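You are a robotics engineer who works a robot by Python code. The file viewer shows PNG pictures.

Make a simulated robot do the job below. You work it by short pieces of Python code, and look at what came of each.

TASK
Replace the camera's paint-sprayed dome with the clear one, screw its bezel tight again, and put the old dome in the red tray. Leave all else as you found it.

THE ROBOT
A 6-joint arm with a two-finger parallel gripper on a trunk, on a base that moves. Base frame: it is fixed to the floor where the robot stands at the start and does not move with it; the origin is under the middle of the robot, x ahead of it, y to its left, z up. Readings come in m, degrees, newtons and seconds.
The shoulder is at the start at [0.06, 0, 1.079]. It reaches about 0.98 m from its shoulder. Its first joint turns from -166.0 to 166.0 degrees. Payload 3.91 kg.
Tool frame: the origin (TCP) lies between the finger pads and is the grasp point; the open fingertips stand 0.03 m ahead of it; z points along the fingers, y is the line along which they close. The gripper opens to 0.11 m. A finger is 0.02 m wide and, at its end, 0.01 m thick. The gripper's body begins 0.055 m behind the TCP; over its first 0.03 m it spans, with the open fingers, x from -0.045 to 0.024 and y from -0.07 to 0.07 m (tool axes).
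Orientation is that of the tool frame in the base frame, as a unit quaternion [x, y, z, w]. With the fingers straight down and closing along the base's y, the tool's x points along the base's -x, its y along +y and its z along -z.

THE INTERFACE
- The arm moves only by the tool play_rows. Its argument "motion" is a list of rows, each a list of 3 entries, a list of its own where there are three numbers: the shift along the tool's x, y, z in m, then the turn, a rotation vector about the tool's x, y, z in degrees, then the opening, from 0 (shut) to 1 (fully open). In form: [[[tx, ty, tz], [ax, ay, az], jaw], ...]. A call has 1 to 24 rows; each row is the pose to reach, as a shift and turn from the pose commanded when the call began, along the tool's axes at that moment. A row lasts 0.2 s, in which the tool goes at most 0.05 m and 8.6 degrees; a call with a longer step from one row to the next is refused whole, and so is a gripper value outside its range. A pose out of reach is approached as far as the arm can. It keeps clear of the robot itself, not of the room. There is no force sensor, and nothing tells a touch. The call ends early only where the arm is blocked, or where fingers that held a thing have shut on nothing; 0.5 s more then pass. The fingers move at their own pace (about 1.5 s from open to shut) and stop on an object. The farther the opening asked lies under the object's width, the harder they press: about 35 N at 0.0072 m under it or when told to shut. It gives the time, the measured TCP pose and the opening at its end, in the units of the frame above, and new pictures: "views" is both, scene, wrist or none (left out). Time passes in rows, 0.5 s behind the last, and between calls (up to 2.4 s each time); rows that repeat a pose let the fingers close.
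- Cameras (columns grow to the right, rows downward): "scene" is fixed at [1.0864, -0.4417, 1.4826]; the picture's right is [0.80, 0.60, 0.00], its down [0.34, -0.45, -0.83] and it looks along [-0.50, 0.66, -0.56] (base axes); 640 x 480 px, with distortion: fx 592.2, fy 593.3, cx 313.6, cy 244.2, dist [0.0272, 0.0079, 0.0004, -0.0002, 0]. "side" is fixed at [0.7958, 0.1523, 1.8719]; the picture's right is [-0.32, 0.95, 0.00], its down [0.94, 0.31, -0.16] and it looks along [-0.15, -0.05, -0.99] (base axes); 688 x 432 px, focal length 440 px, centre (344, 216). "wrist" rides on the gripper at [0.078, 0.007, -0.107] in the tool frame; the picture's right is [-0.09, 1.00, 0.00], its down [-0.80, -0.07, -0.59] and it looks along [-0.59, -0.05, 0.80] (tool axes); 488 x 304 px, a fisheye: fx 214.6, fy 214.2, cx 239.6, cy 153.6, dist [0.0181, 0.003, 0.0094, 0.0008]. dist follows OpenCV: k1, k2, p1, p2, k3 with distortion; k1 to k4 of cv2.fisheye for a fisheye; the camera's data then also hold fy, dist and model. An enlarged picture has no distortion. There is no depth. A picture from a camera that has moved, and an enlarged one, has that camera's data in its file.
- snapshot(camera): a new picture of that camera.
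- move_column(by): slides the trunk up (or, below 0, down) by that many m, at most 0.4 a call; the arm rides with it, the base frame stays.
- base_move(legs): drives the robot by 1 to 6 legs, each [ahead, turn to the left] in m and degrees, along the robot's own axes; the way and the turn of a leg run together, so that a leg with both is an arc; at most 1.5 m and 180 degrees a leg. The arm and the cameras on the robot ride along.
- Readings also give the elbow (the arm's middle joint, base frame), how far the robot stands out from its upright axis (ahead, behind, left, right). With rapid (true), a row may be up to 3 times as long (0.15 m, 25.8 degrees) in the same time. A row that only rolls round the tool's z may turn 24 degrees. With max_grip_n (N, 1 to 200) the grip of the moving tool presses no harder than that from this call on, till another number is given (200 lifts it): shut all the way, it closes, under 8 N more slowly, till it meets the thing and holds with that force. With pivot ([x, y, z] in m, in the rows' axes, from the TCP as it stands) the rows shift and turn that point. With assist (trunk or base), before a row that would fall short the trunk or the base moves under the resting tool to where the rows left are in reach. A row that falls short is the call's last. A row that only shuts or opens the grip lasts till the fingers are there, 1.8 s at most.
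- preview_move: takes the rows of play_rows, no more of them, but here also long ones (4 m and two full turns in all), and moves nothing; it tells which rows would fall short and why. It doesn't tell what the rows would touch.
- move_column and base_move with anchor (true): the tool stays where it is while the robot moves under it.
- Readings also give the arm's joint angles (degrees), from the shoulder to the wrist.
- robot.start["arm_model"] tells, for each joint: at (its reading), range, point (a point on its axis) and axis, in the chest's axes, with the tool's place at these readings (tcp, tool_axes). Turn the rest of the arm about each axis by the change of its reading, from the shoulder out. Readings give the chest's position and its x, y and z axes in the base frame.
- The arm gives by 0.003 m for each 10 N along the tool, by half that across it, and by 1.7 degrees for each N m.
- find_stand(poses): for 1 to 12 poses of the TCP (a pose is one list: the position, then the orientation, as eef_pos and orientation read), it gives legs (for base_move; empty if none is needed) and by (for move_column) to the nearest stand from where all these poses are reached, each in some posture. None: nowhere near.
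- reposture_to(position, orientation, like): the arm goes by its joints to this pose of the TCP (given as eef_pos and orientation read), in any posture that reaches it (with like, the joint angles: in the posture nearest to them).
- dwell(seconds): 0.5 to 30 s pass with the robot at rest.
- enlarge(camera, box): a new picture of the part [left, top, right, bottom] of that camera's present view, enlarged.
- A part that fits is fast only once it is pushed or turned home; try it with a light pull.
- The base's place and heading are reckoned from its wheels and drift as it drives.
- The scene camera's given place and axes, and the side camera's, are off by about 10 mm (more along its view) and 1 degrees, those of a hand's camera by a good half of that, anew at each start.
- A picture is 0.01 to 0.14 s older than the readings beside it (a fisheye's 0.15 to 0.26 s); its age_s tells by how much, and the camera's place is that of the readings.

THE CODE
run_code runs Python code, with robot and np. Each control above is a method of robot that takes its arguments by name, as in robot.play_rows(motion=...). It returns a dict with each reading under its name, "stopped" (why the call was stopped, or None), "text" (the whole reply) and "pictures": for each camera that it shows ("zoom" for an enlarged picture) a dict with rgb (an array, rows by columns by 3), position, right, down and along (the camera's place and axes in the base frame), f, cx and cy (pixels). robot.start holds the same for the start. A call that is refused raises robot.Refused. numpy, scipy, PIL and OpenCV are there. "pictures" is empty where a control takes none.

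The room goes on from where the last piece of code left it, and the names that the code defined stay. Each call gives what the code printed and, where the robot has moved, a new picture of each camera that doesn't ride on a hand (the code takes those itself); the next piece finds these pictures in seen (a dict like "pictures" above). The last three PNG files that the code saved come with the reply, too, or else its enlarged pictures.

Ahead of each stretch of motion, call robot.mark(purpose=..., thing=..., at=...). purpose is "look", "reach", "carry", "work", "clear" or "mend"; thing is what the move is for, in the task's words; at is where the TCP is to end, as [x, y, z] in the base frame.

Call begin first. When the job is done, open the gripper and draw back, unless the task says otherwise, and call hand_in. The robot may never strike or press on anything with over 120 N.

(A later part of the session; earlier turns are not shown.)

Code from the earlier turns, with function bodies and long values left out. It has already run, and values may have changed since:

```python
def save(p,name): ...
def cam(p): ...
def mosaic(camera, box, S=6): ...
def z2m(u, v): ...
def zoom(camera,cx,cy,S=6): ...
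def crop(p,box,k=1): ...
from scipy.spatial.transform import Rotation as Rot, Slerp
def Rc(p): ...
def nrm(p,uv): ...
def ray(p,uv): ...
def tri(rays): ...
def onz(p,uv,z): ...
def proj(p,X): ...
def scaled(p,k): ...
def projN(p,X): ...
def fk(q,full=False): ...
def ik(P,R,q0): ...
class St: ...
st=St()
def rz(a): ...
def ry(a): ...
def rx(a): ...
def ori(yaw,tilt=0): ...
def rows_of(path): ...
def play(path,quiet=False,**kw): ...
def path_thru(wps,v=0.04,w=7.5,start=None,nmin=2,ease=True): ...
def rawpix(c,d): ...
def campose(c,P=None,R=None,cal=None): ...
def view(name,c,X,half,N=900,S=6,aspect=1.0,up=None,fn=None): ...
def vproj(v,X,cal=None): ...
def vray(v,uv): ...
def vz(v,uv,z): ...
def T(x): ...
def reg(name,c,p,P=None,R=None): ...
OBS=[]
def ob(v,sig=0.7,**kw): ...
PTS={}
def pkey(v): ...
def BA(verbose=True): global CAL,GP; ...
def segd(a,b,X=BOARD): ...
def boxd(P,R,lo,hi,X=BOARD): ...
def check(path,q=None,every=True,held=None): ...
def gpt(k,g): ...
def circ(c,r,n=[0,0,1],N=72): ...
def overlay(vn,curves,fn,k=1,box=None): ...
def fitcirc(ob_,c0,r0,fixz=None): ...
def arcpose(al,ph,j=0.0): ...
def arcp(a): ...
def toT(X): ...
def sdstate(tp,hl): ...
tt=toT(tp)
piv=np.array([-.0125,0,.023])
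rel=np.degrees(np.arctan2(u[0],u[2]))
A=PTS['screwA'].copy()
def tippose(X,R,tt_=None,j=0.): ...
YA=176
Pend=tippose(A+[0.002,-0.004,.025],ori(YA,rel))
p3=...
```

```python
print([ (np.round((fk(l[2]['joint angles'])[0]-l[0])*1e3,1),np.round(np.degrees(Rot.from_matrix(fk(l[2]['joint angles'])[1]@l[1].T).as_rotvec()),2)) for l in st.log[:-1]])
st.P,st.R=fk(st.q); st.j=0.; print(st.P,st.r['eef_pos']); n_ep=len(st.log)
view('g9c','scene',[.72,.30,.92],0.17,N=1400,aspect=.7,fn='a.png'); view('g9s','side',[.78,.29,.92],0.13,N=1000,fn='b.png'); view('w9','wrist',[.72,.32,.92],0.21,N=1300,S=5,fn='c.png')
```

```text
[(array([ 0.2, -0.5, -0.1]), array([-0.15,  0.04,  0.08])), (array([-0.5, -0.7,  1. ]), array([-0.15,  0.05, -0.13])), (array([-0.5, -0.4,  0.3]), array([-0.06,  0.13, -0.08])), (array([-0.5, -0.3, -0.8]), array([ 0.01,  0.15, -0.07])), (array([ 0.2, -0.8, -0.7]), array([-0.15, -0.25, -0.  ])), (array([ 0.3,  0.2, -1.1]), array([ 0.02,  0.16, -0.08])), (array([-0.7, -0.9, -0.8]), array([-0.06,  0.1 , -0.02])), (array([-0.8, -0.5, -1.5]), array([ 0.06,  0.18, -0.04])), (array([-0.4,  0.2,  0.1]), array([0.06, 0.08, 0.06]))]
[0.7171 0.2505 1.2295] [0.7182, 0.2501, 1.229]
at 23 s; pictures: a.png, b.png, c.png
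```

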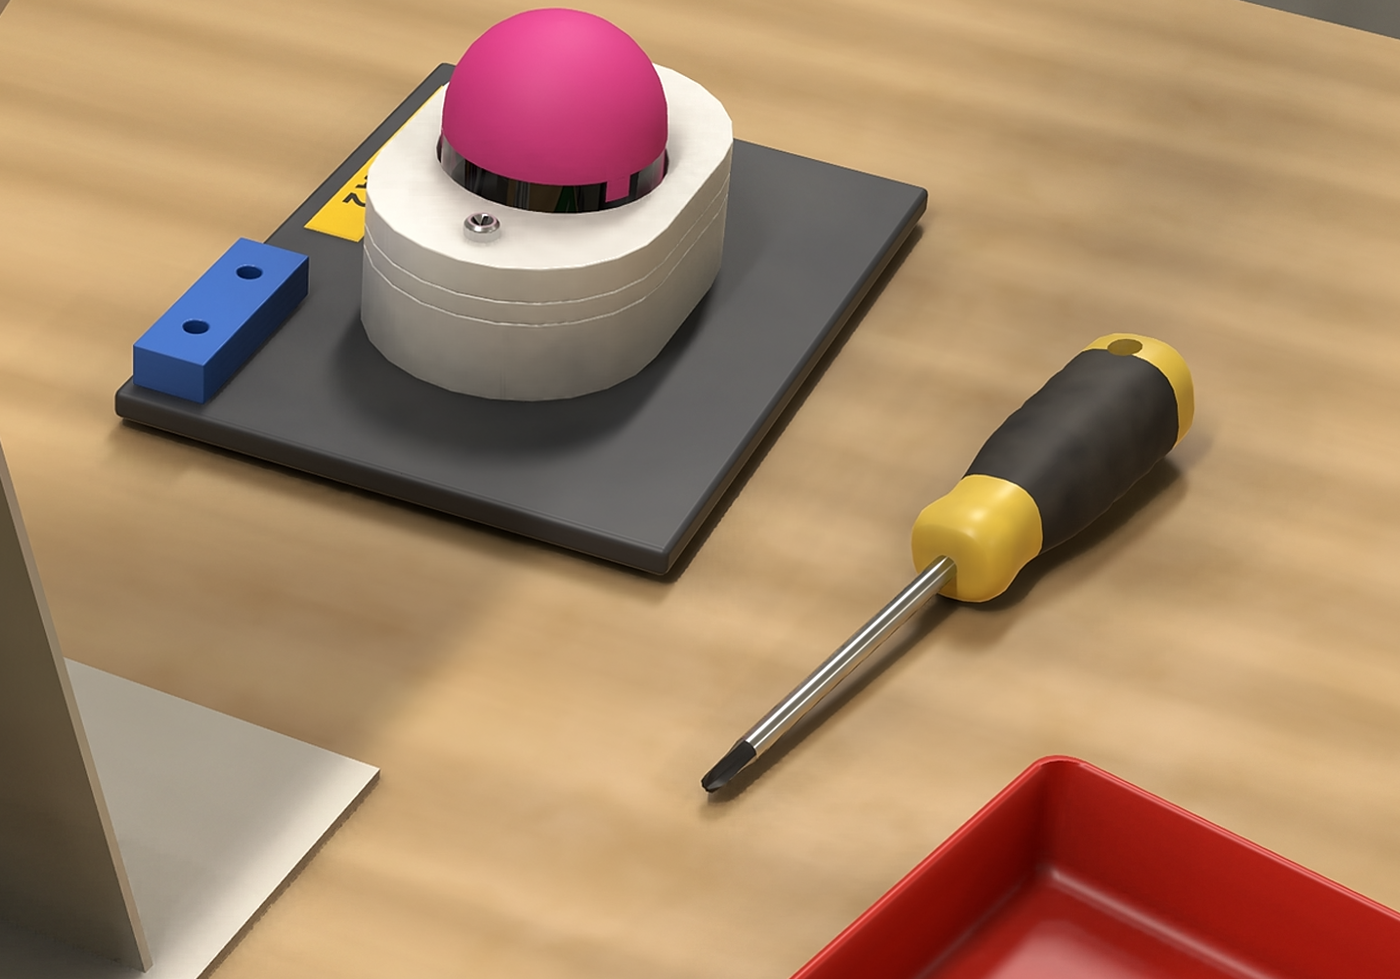

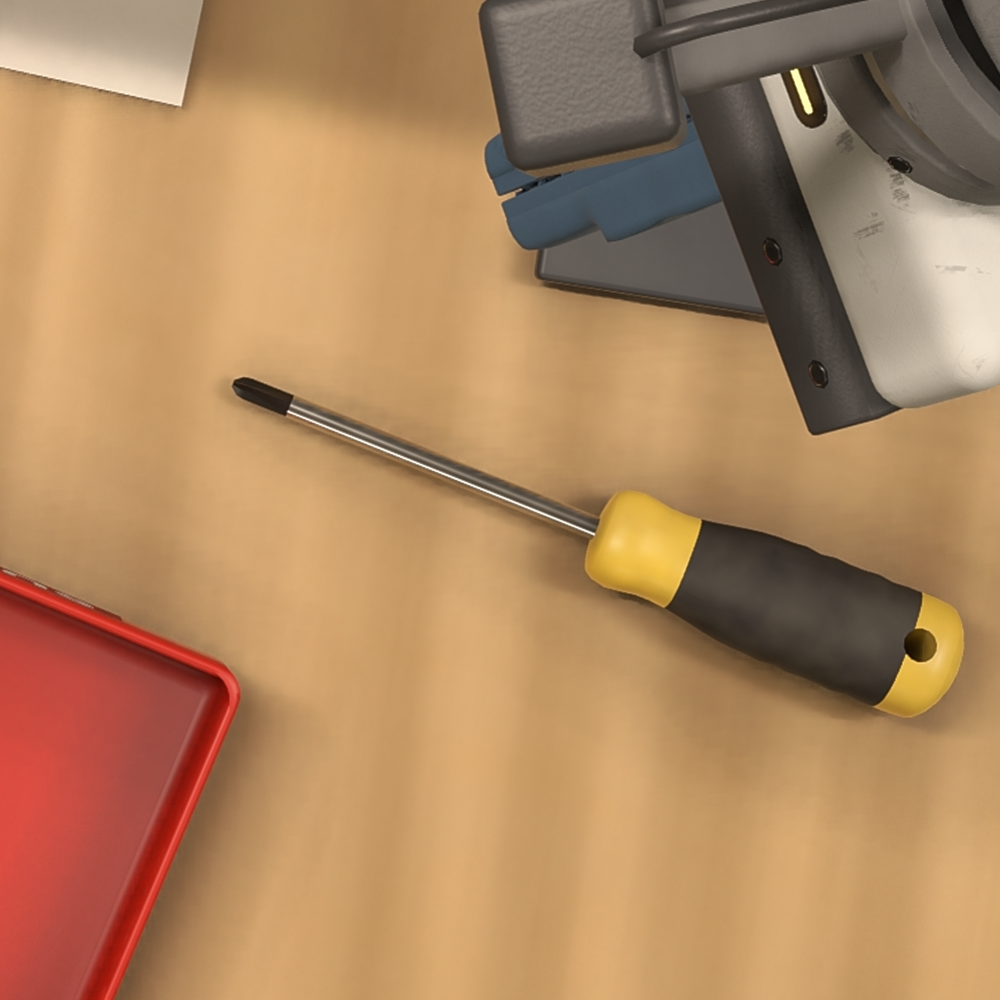

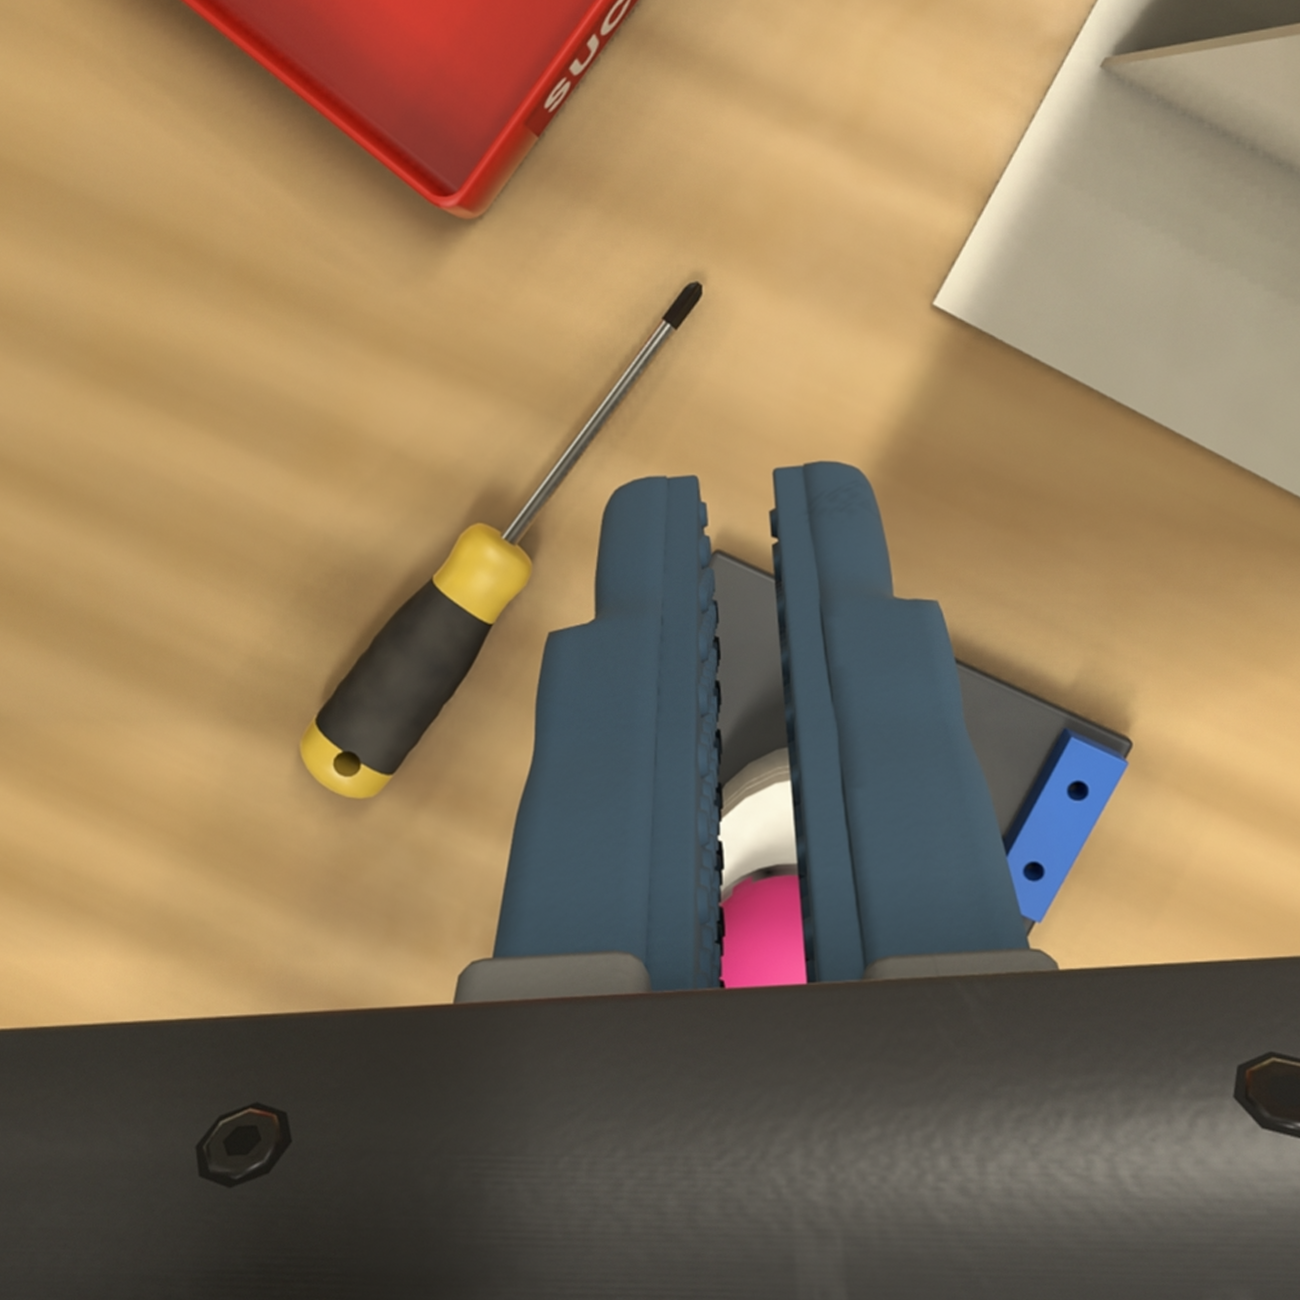

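```python
r=robot.dwell(seconds=0.5); print(r['text'])
st.q=np.array(r['joint angles']); P_,R_=fk(st.q); print(P_-st.P)
view('w9','wrist',[.72,.32,.92],0.21,N=1300,S=5,fn='a.png'); view('g9s2','side',T([0,0,-.04]),0.10,N=900,fn='b.png'); view('g9c2','scene',T([0,0,-.02]),0.09,N=900,fn='c.png')
```

```text
t: 23.8
eef_pos: [0.7185, 0.2501, 1.2289]
orientation: [0.88, -0.43, 0.189, 0.079]
width: 0.0
joint angles: [-34.0, 24.9, 0.0, 87.9, -25.7, 66.3, -83.8]
elbow: [0.3699, 0.113, 1.5263]
trunk travel left (down, up): [-0.604, 0.006]
robot x, y, heading: [0.141, -0.0, -0.0]
stands out: [0.62, 0.26, 0.377, 0.263]
chest position: [0.1411, 0.0007, 1.178]
chest axes: [[1.0, -0.0021, -0.0001], [0.0021, 1.0, -0.0001], [0.0001, 0.0001, 1.0]]
[0. 0. 0.]
at 24 s; pictures: scene, side, a.png, b.png, c.png
```

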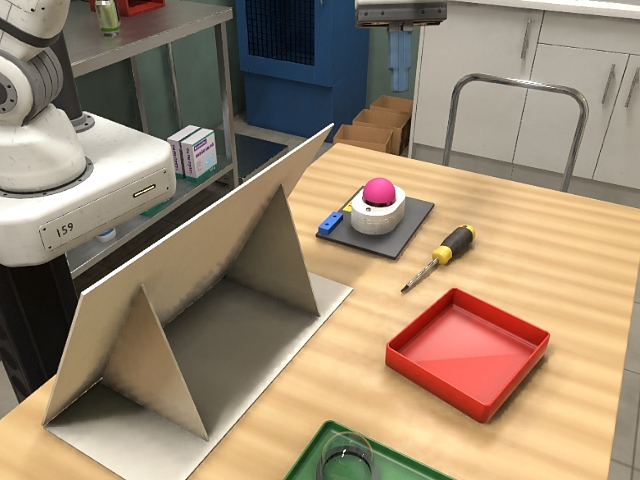

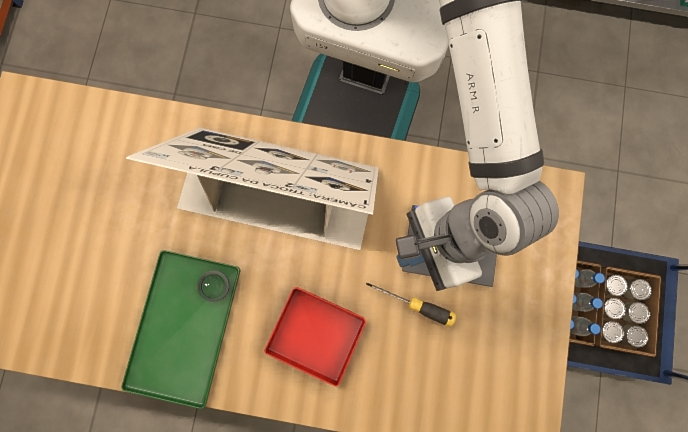

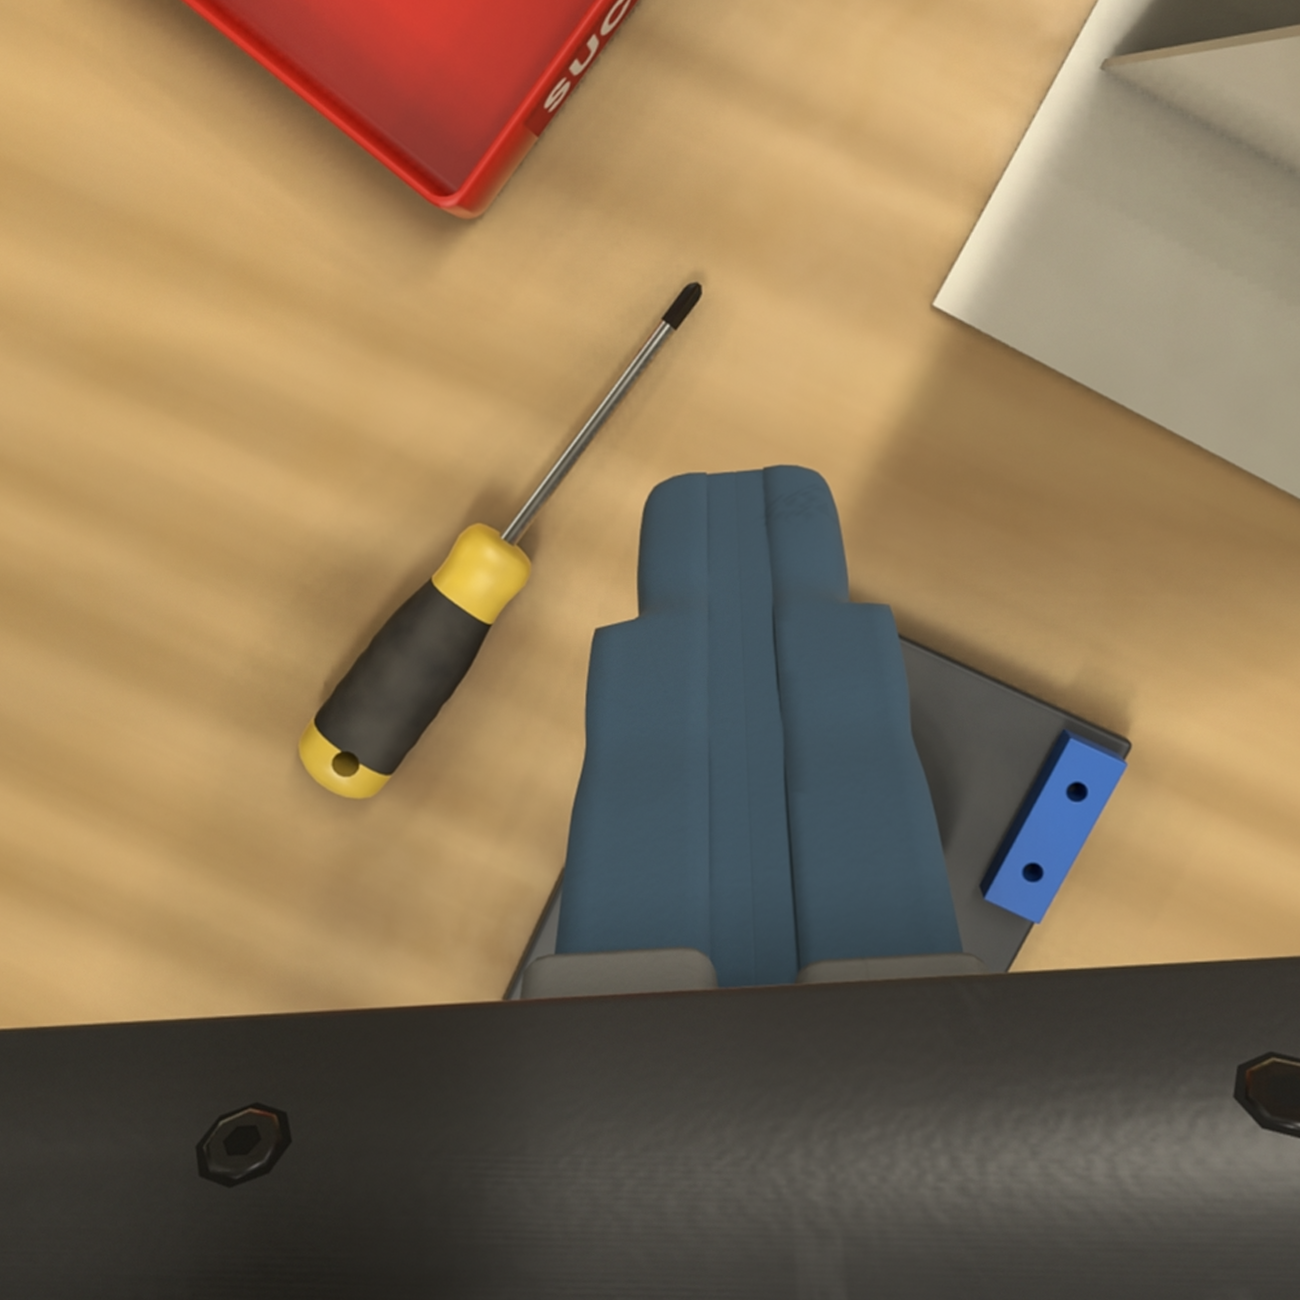

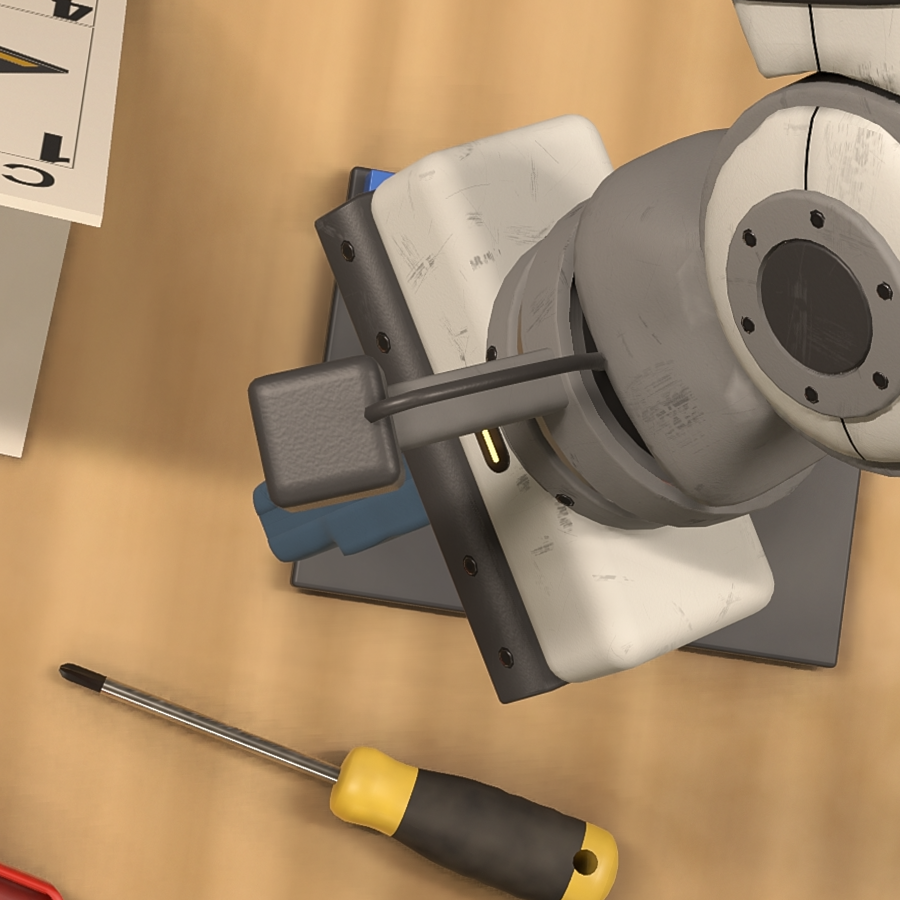

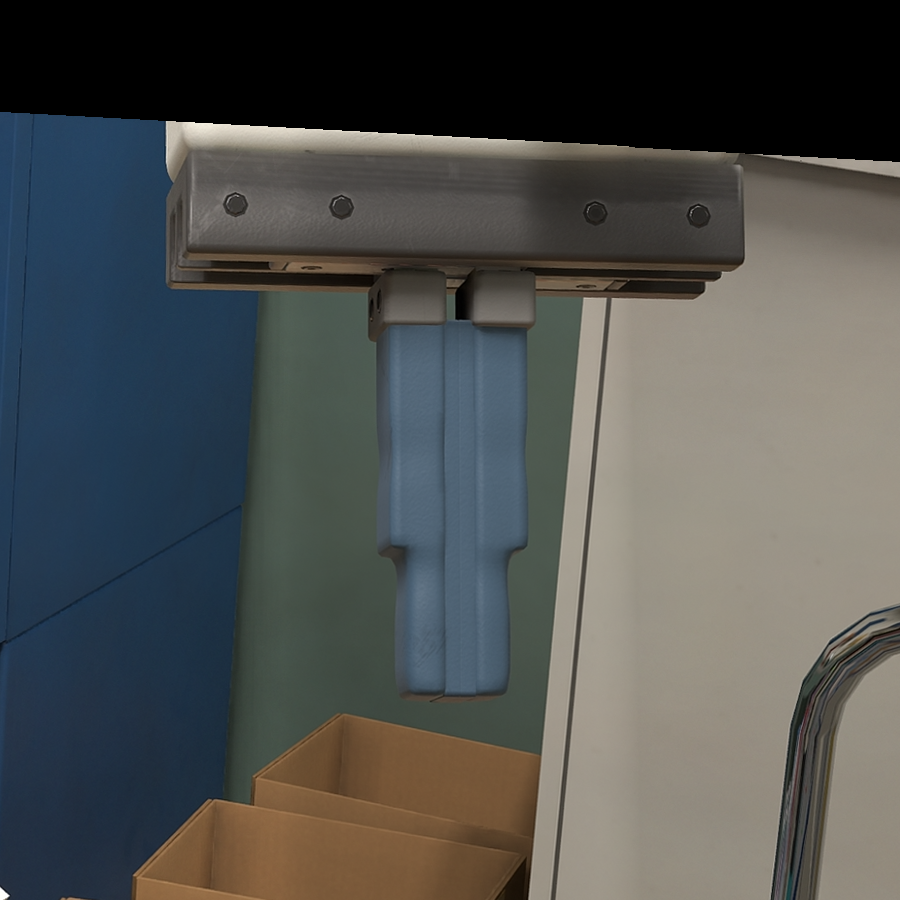

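```python
ob('w9',.8,h1=(1076.5,791.5),h2=(1032.5,872),b1=(1126,763),b2=(1040,924),b3=(986,897),b4=(1072,736),bd_baseL=(933,304),stL=(1107,69),s2hole=(345,764),s2tip=(699,283),s2blk=(670,324.5),Gp2=(244,1144))
ob('g9c',.8,h1=(196,327),h2=(249,272.5),b1=(133,345),b2=(241,238),b3=(308,256),b4=(204,365),lab1=(304,229),bd_baseL=(380,768),screwA=(482,218.5),s2hole=(1124.5,347),s2tip=(705,789))
ob('g9s',.8,bd_baseL=(181,106),s2hole=(921,645),s2tip=(232,385),s2blk=(289,405))
ob('g9s2',1,Gp4=(348,250),Gp3=(383.5,342),Gp2=(470.5,565),Gp1=(506,657))
ob('g9c2',1,Gp4=(235,204.5),Gp3=(341.5,207),Gp2=(595.5,213),Gp1=(699,215.5))
OBS[:]=[o for o in OBS if not (o[0]=='w9' and o[1]=='stL')]
BA()
```

```text
rms 0.536345288499591 G [ 0.0233  0.0459  0.0252 -0.0644  0.0096  0.0557  0.0298]
  bad c2 b2 [-2.7365  0.516 ]
side [-6.72  8.28  4.7   0.73 -0.31 -0.06] sd [0.73 0.78 0.78 0.06 0.05 0.05]
scene [ 3.38  8.23 -7.75  0.24  0.11 -0.13] sd [0.61 0.52 0.95 0.06 0.07 0.05]
wrist [ 2.09 -3.46 -0.2  -0.4   0.05  0.13] sd [0.26 0.09 0.44 0.04 0.07 0.06]
 pose [ 0.5511 -0.0716  1.247 ] [-0.07 -0.11 -0.03] [-0.01  0.07  0.04]
 pose [ 0.4111 -0.0716  1.147 ] [-2.38  0.   -0.15] [0.07 0.04 0.02]
 pose [ 0.885 -0.155  1.08 ] [0.64 0.03 0.11] [-0.01 -0.03 -0.01]
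 pose [ 0.8997 -0.1517  0.9389] [-0.27  0.01  0.49] [-0.05 -0.02 -0.01]
 pose [ 0.9574 -0.1477  1.0697] [-0.17  0.03 -0.68] [ 0.01 -0.02 -0.01]
 pose [0.7171 0.2505 1.2295] [ 0.08 -0.01  0.04] [ 0.02 -0.04 -0.04]
Hf1 [-0.0033 -0.0315 -0.1057] [0.5 0.3 0.5]
Hf2 [-0.0291 -0.0122 -0.1058] [0.4 0.3 0.5]
Hf3 [-0.0254  0.0195 -0.1061] [0.3 0.2 0.5]
b1 [0.5754 0.2655 0.923 ] [0.5 0.5 0.8]
b2 [0.5664 0.3247 0.9229] [0.5 0.6 0.9]
b3 [0.5858 0.3272 0.9234] [0.5 0.6 0.9]
b4 [0.5949 0.2684 0.9233] [0.5 0.5 0.8]
bd_baseL [0.7062 0.1811 0.9037] [0.4 0.4 0.7]
bd_topL [0.6657 0.1772 1.164 ] [0.6 0.6 0.7]
bd_topR [ 0.7079 -0.2408  1.1643] [0.6 0.4 0.7]
h1 [0.5829 0.2817 0.9233] [0.5 0.5 0.8]
h2 [0.5783 0.3113 0.9233] [0.5 0.5 0.8]
k1 [0.6637 0.1764 1.1669] [0.5 0.5 0.8]
k2 [0.6493 0.1661 1.1399] [0.5 0.5 0.8]
k3 [0.5191 0.1534 0.9117] [0.7 0.7 2. ]
k4 [ 0.5586 -0.2468  0.9106] [0.7 1.3 2.9]
lab1 [0.5656 0.3549 0.9112] [0.5 0.6 0.9]
lab2 [0.5519 0.4438 0.9117] [0.6 0.8 1. ]
lab3 [0.5679 0.4463 0.9124] [0.6 0.8 1. ]
lab4 [0.5816 0.3572 0.9121] [0.5 0.6 1. ]
s2blk [0.7722 0.231  0.9055] [0.5 0.4 3. ]
s2hole [0.783  0.4051 0.9323] [0.5 0.6 0.8]
s2tip [0.7714 0.2151 0.9061] [0.4 0.4 0.7]
screwA [0.6389 0.3245 0.955 ] [0.5 0.5 0.8]
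screwB [0.6248 0.4156 0.9542] [0.6 0.7 1.1]
sdhole [ 0.9004 -0.1494  0.9369] [0.4 0.3 0.7]
sdtip [ 1.0904 -0.1388  0.911 ] [0.6 0.5 1. ]
stL [0.7028 0.0992 0.9013] [0.7 0.7 1.1]
stR [ 0.7286 -0.1544  0.9024] [0.7 0.5 1.1]
tab [0.3715 0.6147 0.8991] [1.3 1.6 1.9]
at 24 s; pictures: none, as the robot has not moved
```

```python
ZT=0.900
cA=(vz('g9s',(921,592),.917)+vz('g9s',(877,705),.917))/2; cB=(vz('g9s',(701,519),.9135)+vz('g9s',(667,608),.9135))/2; print(cA,cB)
tipw=PTS['s2tip']; d2=tipw-cA; d2/=np.linalg.norm(d2); yaw2=np.degrees(np.arctan2(d2[1],d2[0])); print(d2,yaw2)
LSD=0.2075
G2=tipw-d2*(LSD-.048); Rp=ori(yaw2+180); Pp=np.r_[G2[:2],ZT+.0335]; print(G2,Pp)
e0=vz('hs',(1755,338),ZT); e1=vz('hs',(1210,240),ZT); e2=vz('hs',(8,34),ZT); print(e0,e1,e2)
ev=(e0-e2)/np.linalg.norm(e0-e2); eu=np.array([ev[1],-ev[0],0]); YE=np.degrees(np.arctan2(eu[1],eu[0])); print(eu,YE)
EP=e0-ev*.085   # place on the edge
Bp=EP-eu*.010   # butt
Pq=Bp+eu*.048; Pq[2]=Pp[2]+.0005; Rq=ori(YE+180)
pA=path_thru([(Pp+[-.01,-.025,.16],ori(yaw2+188,-4),.45),(Pp+[0,0,.05],Rp,.5),(Pp,Rp,.48)])
q=check(pA,every=False)
pB=path_thru([(Pp+[-.005,.01,.08],ori(yaw2+183),0),([.64,.50,1.07],ori(140),0),(Pq+[.03,0,.08],ori(YE+177),0),(Pq,Rq,0)],start=(Pp,Rp,0))
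tb=Rp.T@(tipw-Pp); q=check(pB,q,held=(np.zeros(3),tb)); print(np.array([P+R@tb for P,R,j in pB]))
Gq=Pq+[0,0,G2[2]-Pp[2]]
def edgeR(pitch): return ori(YE+180,-pitch)
print(edgeR(87))
pC=[(Gq+eu*.007*(p/87)-edgeR(p)@[0,0,.0185*(1-p/87)]+np.array([0,0,.012*np.sin(np.pi*p/87)]),edgeR(p),.48) for p in np.linspace(0,87,12)]
q=check(pC,q); print(fk(q,True)[2])
```

```text
[0.7854 0.4037 0.917 ] [0.7809 0.3423 0.9135]
[-0.0743 -0.9956 -0.0573] -94.26902336319817
[0.7832 0.3739 0.9153] [0.7832 0.3739 0.9335]
[0.3727 0.6146 0.9   ] [0.4324 0.1961 0.9   ] [ 0.575 -0.745  0.9  ]
[0.9891 0.1472 0.    ] 8.464763991859787
n 12 min clear [0.146 0.182 0.222 0.088 1.   ] ik 0.0 qmin [-34.  27.  64. -24.  53. -82.] qmax [-33.  63.  86.   0.  70. -53.]
[0.783 0.375 0.948] [-33.  62.  64.  -0.  55. -53.] fore,wrist,upper,hand,held,ik [0.153 0.236 0.229 0.158 0.142 0.   ]
[0.782 0.378 0.981] [-33.  59.  64.  -0.  57. -54.] fore,wrist,upper,hand,held,ik [0.168 0.237 0.247 0.148 0.15  0.   ]
[0.778 0.385 1.016] [-34.  56.  63.  -0.  61. -56.] fore,wrist,upper,hand,held,ik [0.189 0.242 0.265 0.143 0.164 0.   ]
[0.769 0.397 1.03 ] [-35.  55.  63.   0.  62. -62.] fore,wrist,upper,hand,held,ik [0.203 0.248 0.275 0.151 0.184 0.   ]
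[0.753 0.414 1.042] [-37.  54.  64.  -0.  63. -68.] fore,wrist,upper,hand,held,ik [0.221 0.258 0.288 0.163 0.206 0.   ]
[0.733 0.435 1.053] [-39.  53.  64.   0.  63. -73.] fore,wrist,upper,hand,held,ik [0.241 0.272 0.303 0.178 0.218 0.   ]
[0.709 0.456 1.061] [-42.  51.  65.  -0.  63. -78.] fore,wrist,upper,hand,held,ik [0.261 0.288 0.318 0.195 0.23  0.   ]
[0.683 0.476 1.066] [-45.  50.  67.   0.  63. -83.] fore,wrist,upper,hand,held,ik [0.282 0.305 0.333 0.214 0.244 0.   ]
[0.657 0.492 1.069] [-47.  49.  69.  -0.  62. -88.] fore,wrist,upper,hand,held,ik [0.301 0.321 0.347 0.233 0.261 0.   ]
[0.632 0.503 1.07 ] [-49.  48.  71.  -0.  61. -93.] fore,wrist,upper,hand,held,ik [0.316 0.333 0.361 0.248 0.277 0.   ]
[0.602 0.511 1.067] [-52.  46.  75.  -0.  59. -98.] fore,wrist,upper,hand,held,ik [0.331 0.345 0.376 0.263 0.293 0.   ]
[0.567 0.519 1.061] [ -55.   44.   79.    0.   57. -103.] fore,wrist,upper,hand,held,ik [0.348 0.359 0.39  0.274 0.311 0.   ]
[0.532 0.527 1.052] [ -58.   43.   83.   -0.   54. -107.] fore,wrist,upper,hand,held,ik [0.366 0.373 0.403 0.286 0.331 0.   ]
[0.498 0.532 1.04 ] [ -61.   43.   86.   -0.   51. -112.] fore,wrist,upper,hand,held,ik [0.382 0.387 0.413 0.298 0.352 0.   ]
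[0.469 0.535 1.026] [ -63.   42.   89.   -0.   48. -117.] fore,wrist,upper,hand,held,ik [0.395 0.397 0.418 0.308 0.372 0.   ]
[0.447 0.536 1.006] [ -65.   43.   92.   -0.   45. -121.] fore,wrist,upper,hand,held,ik [0.403 0.403 0.42  0.314 0.385 0.   ]
[0.432 0.536 0.97 ] [ -67.   46.   93.    0.   41. -121.] fore,wrist,upper,hand,held,ik [0.404 0.403 0.417 0.314 0.388 0.   ]
[0.425 0.536 0.944] [ -67.   48.   94.    0.   38. -121.] fore,wrist,upper,hand,held,ik [0.403 0.401 0.413 0.314 0.389 0.   ]
[0.423 0.536 0.934] [ -67.   49.   94.   -0.   37. -121.] fore,wrist,upper,hand,held,ik [0.402 0.401 0.412 0.314 0.389 0.   ]
n 19 min clear [0.153 0.236 0.229 0.143 0.142] ik 0.0 qmin [ -67.   42.   63.   -0.   37. -121.] qmax [-33.  62.  94.   0.  63. -53.]
[[0.7725 0.2159 0.9206]
 [0.774  0.2186 0.9532]
 [0.7772 0.2259 0.9885]
 [0.7891 0.239  1.0028]
 [0.7941 0.2603 1.0151]
 [0.7934 0.2875 1.0253]
 [0.7883 0.3181 1.0333]
 [0.78   0.3495 1.0389]
 [0.7696 0.3794 1.042 ]
 [0.758  0.4054 1.0425]
 [0.7395 0.4314 1.0396]
 [0.7143 0.4581 1.0334]
 [0.6854 0.4848 1.0243]
 [0.6558 0.5107 1.0125]
 [0.6285 0.5348 0.9985]
 [0.605  0.5527 0.9791]
 [0.5896 0.5566 0.9422]
 [0.5826 0.5588 0.9164]
 [0.5803 0.5596 0.9066]]
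[[ 0.0518  0.1472  0.9878]
 [ 0.0077 -0.9891  0.147 ]
 [ 0.9986  0.     -0.0523]]
[0.423 0.536 0.934] [ -67.   49.   94.   -0.   37. -121.] fore,wrist,upper,hand,held,ik [0.402 0.401 0.412 0.314 1.    0.   ]
[0.421 0.536 0.936] [ -70.   48.   97.  -13.   32. -107.] fore,wrist,upper,hand,held,ik [0.417 0.403 0.42  0.315 1.    0.   ]
[0.42  0.536 0.937] [-73.  47. 100. -30.  29. -90.] fore,wrist,upper,hand,held,ik [0.43  0.406 0.42  0.317 1.    0.   ]
[0.419 0.536 0.937] [-75.  47. 102. -48.  30. -71.] fore,wrist,upper,hand,held,ik [0.441 0.408 0.42  0.319 1.    0.   ]
[0.419 0.536 0.937] [-78.  48. 104. -64.  33. -54.] fore,wrist,upper,hand,held,ik [0.45  0.41  0.42  0.321 1.    0.   ]
[0.42  0.536 0.935] [-80.  50. 105. -76.  39. -42.] fore,wrist,upper,hand,held,ik [0.457 0.411 0.42  0.322 1.    0.   ]
[0.42  0.536 0.933] [-82.  52. 105. -84.  45. -32.] fore,wrist,upper,hand,held,ik [0.46  0.411 0.42  0.323 1.    0.   ]
[0.422 0.536 0.931] [-84.  55. 105. -90.  53. -25.] fore,wrist,upper,hand,held,ik [0.461 0.411 0.42  0.324 1.    0.   ]
[0.423 0.536 0.927] [-85.  58. 104. -93.  61. -20.] fore,wrist,upper,hand,held,ik [0.459 0.41  0.42  0.323 1.    0.   ]
[0.425 0.537 0.923] [-86.  62. 102. -96.  69. -17.] fore,wrist,upper,hand,held,ik [0.458 0.409 0.42  0.322 1.    0.   ]
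[0.427 0.537 0.919] [-87.  66. 100. -99.  77. -14.] fore,wrist,upper,hand,held,ik [0.455 0.408 0.42  0.321 1.    0.   ]
[0.43  0.537 0.916] [ -87.   70.   97. -101.   85.  -13.] fore,wrist,upper,hand,held,ik [0.451 0.407 0.42  0.321 1.    0.   ]
n 12 min clear [0.402 0.401 0.412 0.314 1.   ] ik 0.0 qmin [ -87.   47.   94. -101.   29. -121.] qmax [-67.  70. 105.  -0.  85. -13.]
[array([0.2   , 0.    , 1.0189]), array([0.2   , 0.    , 1.1789]), array([0.2061, 0.1127, 1.2196]), array([0.2209, 0.3885, 1.279 ]), array([0.2243, 0.4514, 1.1719]), array([0.2272, 0.507 , 0.9265]), array([0.2964, 0.5173, 0.9229])]
at 24 s; pictures: none, as the robot has not moved
```

```python
pv=robot.preview_move(motion=rows_of(pA[3::4]+pB[3::3]+pC[1::2]))['text']; print(pv)
if pv.startswith('every'):
    robot.mark(purpose='mend',thing='screwdriver',at=Pp.tolist())
    r=play(pA)
    view('w10','wrist',T([.02,0,.02]),0.1,N=900,S=3,fn='a.png'); view('g10c','scene',T([0,0,-.03]),0.1,N=900,fn='b.png')
```

```text
every row is in reach
t 26.8 cmd [0.7832 0.3739 0.9335] err mm [ 1.1  0.5 -0.5] deg [ 0.17  0.16 -0.03] w 0.0542 q [-32.7, 62.8, 0.0, 63.7, 0.2, 53.5, -53.2] trunk 0.006
at 27 s; pictures: scene, side, a.png, b.png
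```

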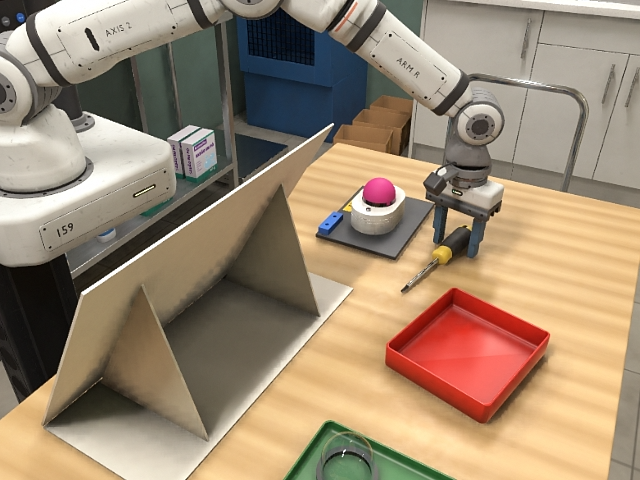

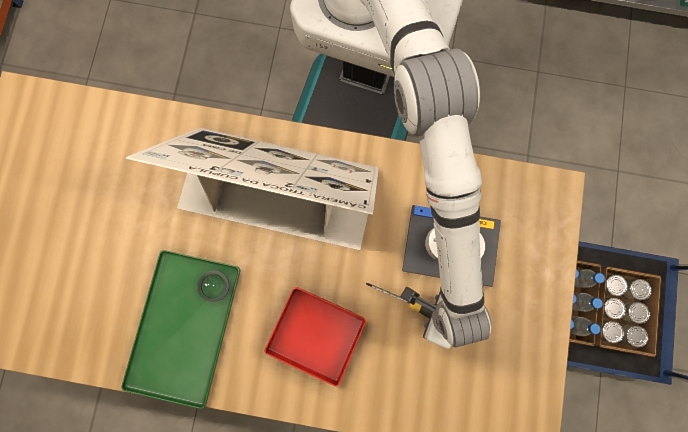

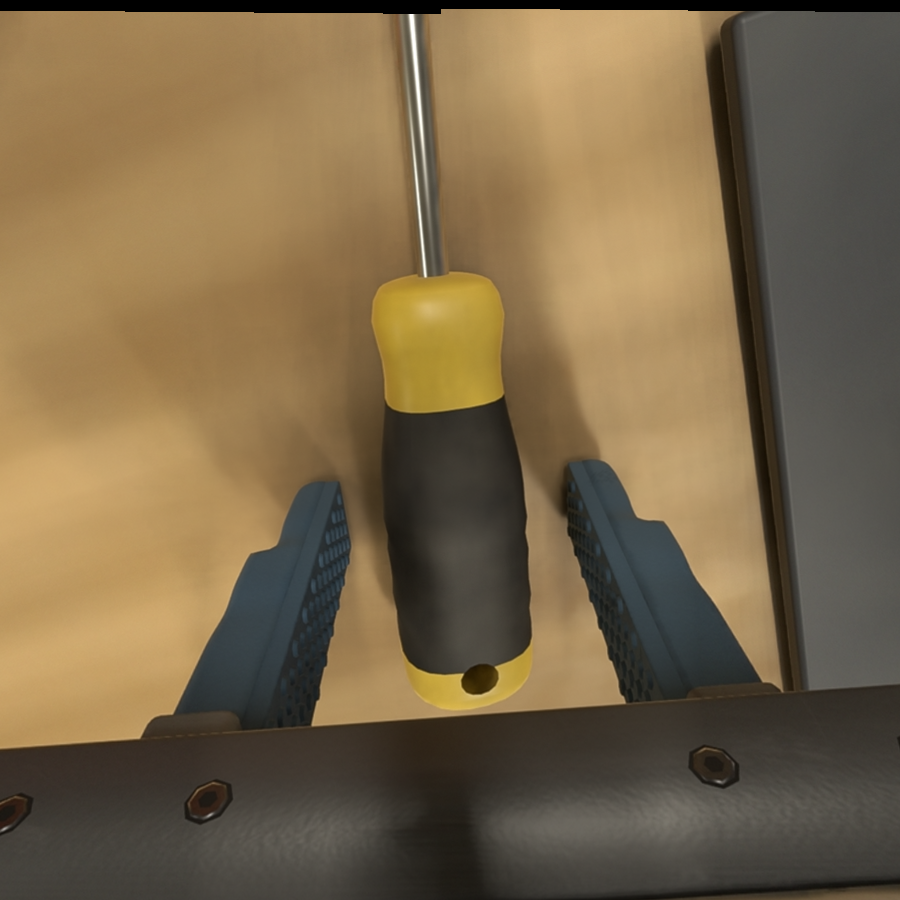

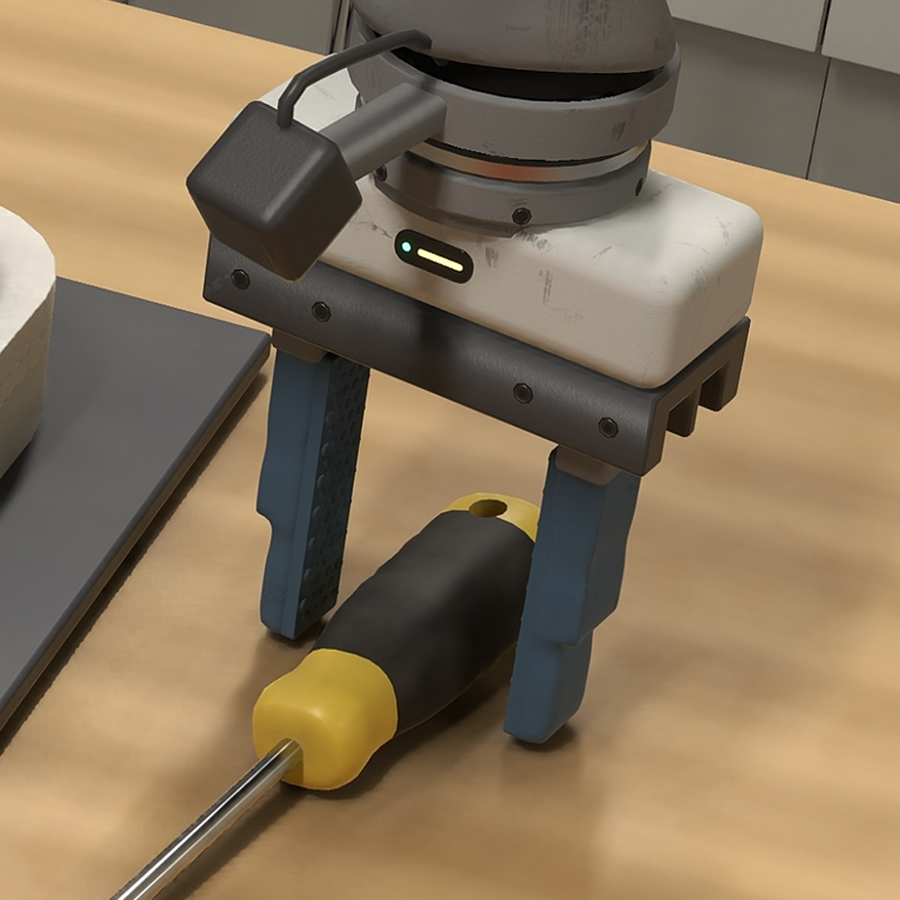

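```python
ob('w10',1,s2hole=(480,679),Gp2=(208.5,801.5),Gp3=(714,766)); ob('g10c',1,s2hole=(488,508),Gp4=(239.5,279),Gp3=(321,312),Gp2=(522,393),Gp1=(607.5,427))
robot.mark(purpose='mend',thing='screwdriver',at=Pq.tolist())
r=play([(st.P,st.R,0.)],max_grip_n=22)
assert 0.028<r['width']<0.035
pB=path_thru([(Pp+[-.002,.025,.045],ori(yaw2+184),0),([.71,.50,1.035],ori(125),0),([.57,.54,1.03],ori(160),0),(Pq+[.025,0,.05],ori(YE+178),0),(Pq+[0,0,.006],Rq,0)])
q=check(pB,every=False,held=(np.zeros(3),tb))
dome_c=np.array([.632,.37,.962]); print(min(segd(P+R@[0,0,.018],P+R@tb,dome_c[None]) for P,R,j in pB))
r=play(pB)
view('w11','wrist',T([.01,0,.02]),0.1,N=900,S=3,fn='a.png'); view('g11c','scene',T([0.04,0,-.03]),0.14,N=1000,fn='b.png'); view('g11s','side',T([0.04,0,-.03]),0.14,N=1000,fn='c.png')
```

```text
t 28.2 cmd [0.7832 0.3739 0.9335] err mm [1.1 0.4 0. ] deg [0.17 0.16 0.06] w 0.0331 q [-32.7, 62.7, 0.0, 63.8, 0.2, 53.5, -53.2] trunk 0.006
n 18 min clear [0.154 0.24  0.227 0.163 0.147] ik 0.0 qmin [ -67.   45.   54.   -0.   38. -121.] qmax [-33.  62.  94.   0.  66. -54.]
0.14203703603149725
t 32.2 cmd [0.4228 0.5362 0.94  ] err mm [ 4.3 -2.4 -0.4] deg [ 0.12 -0.11 -0.09] w 0.0331 q [-67.4, 48.5, 0.0, 94.1, -0.1, 37.3, -120.8] trunk 0.006
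at 32 s; pictures: scene, side, a.png, b.png, c.png
```

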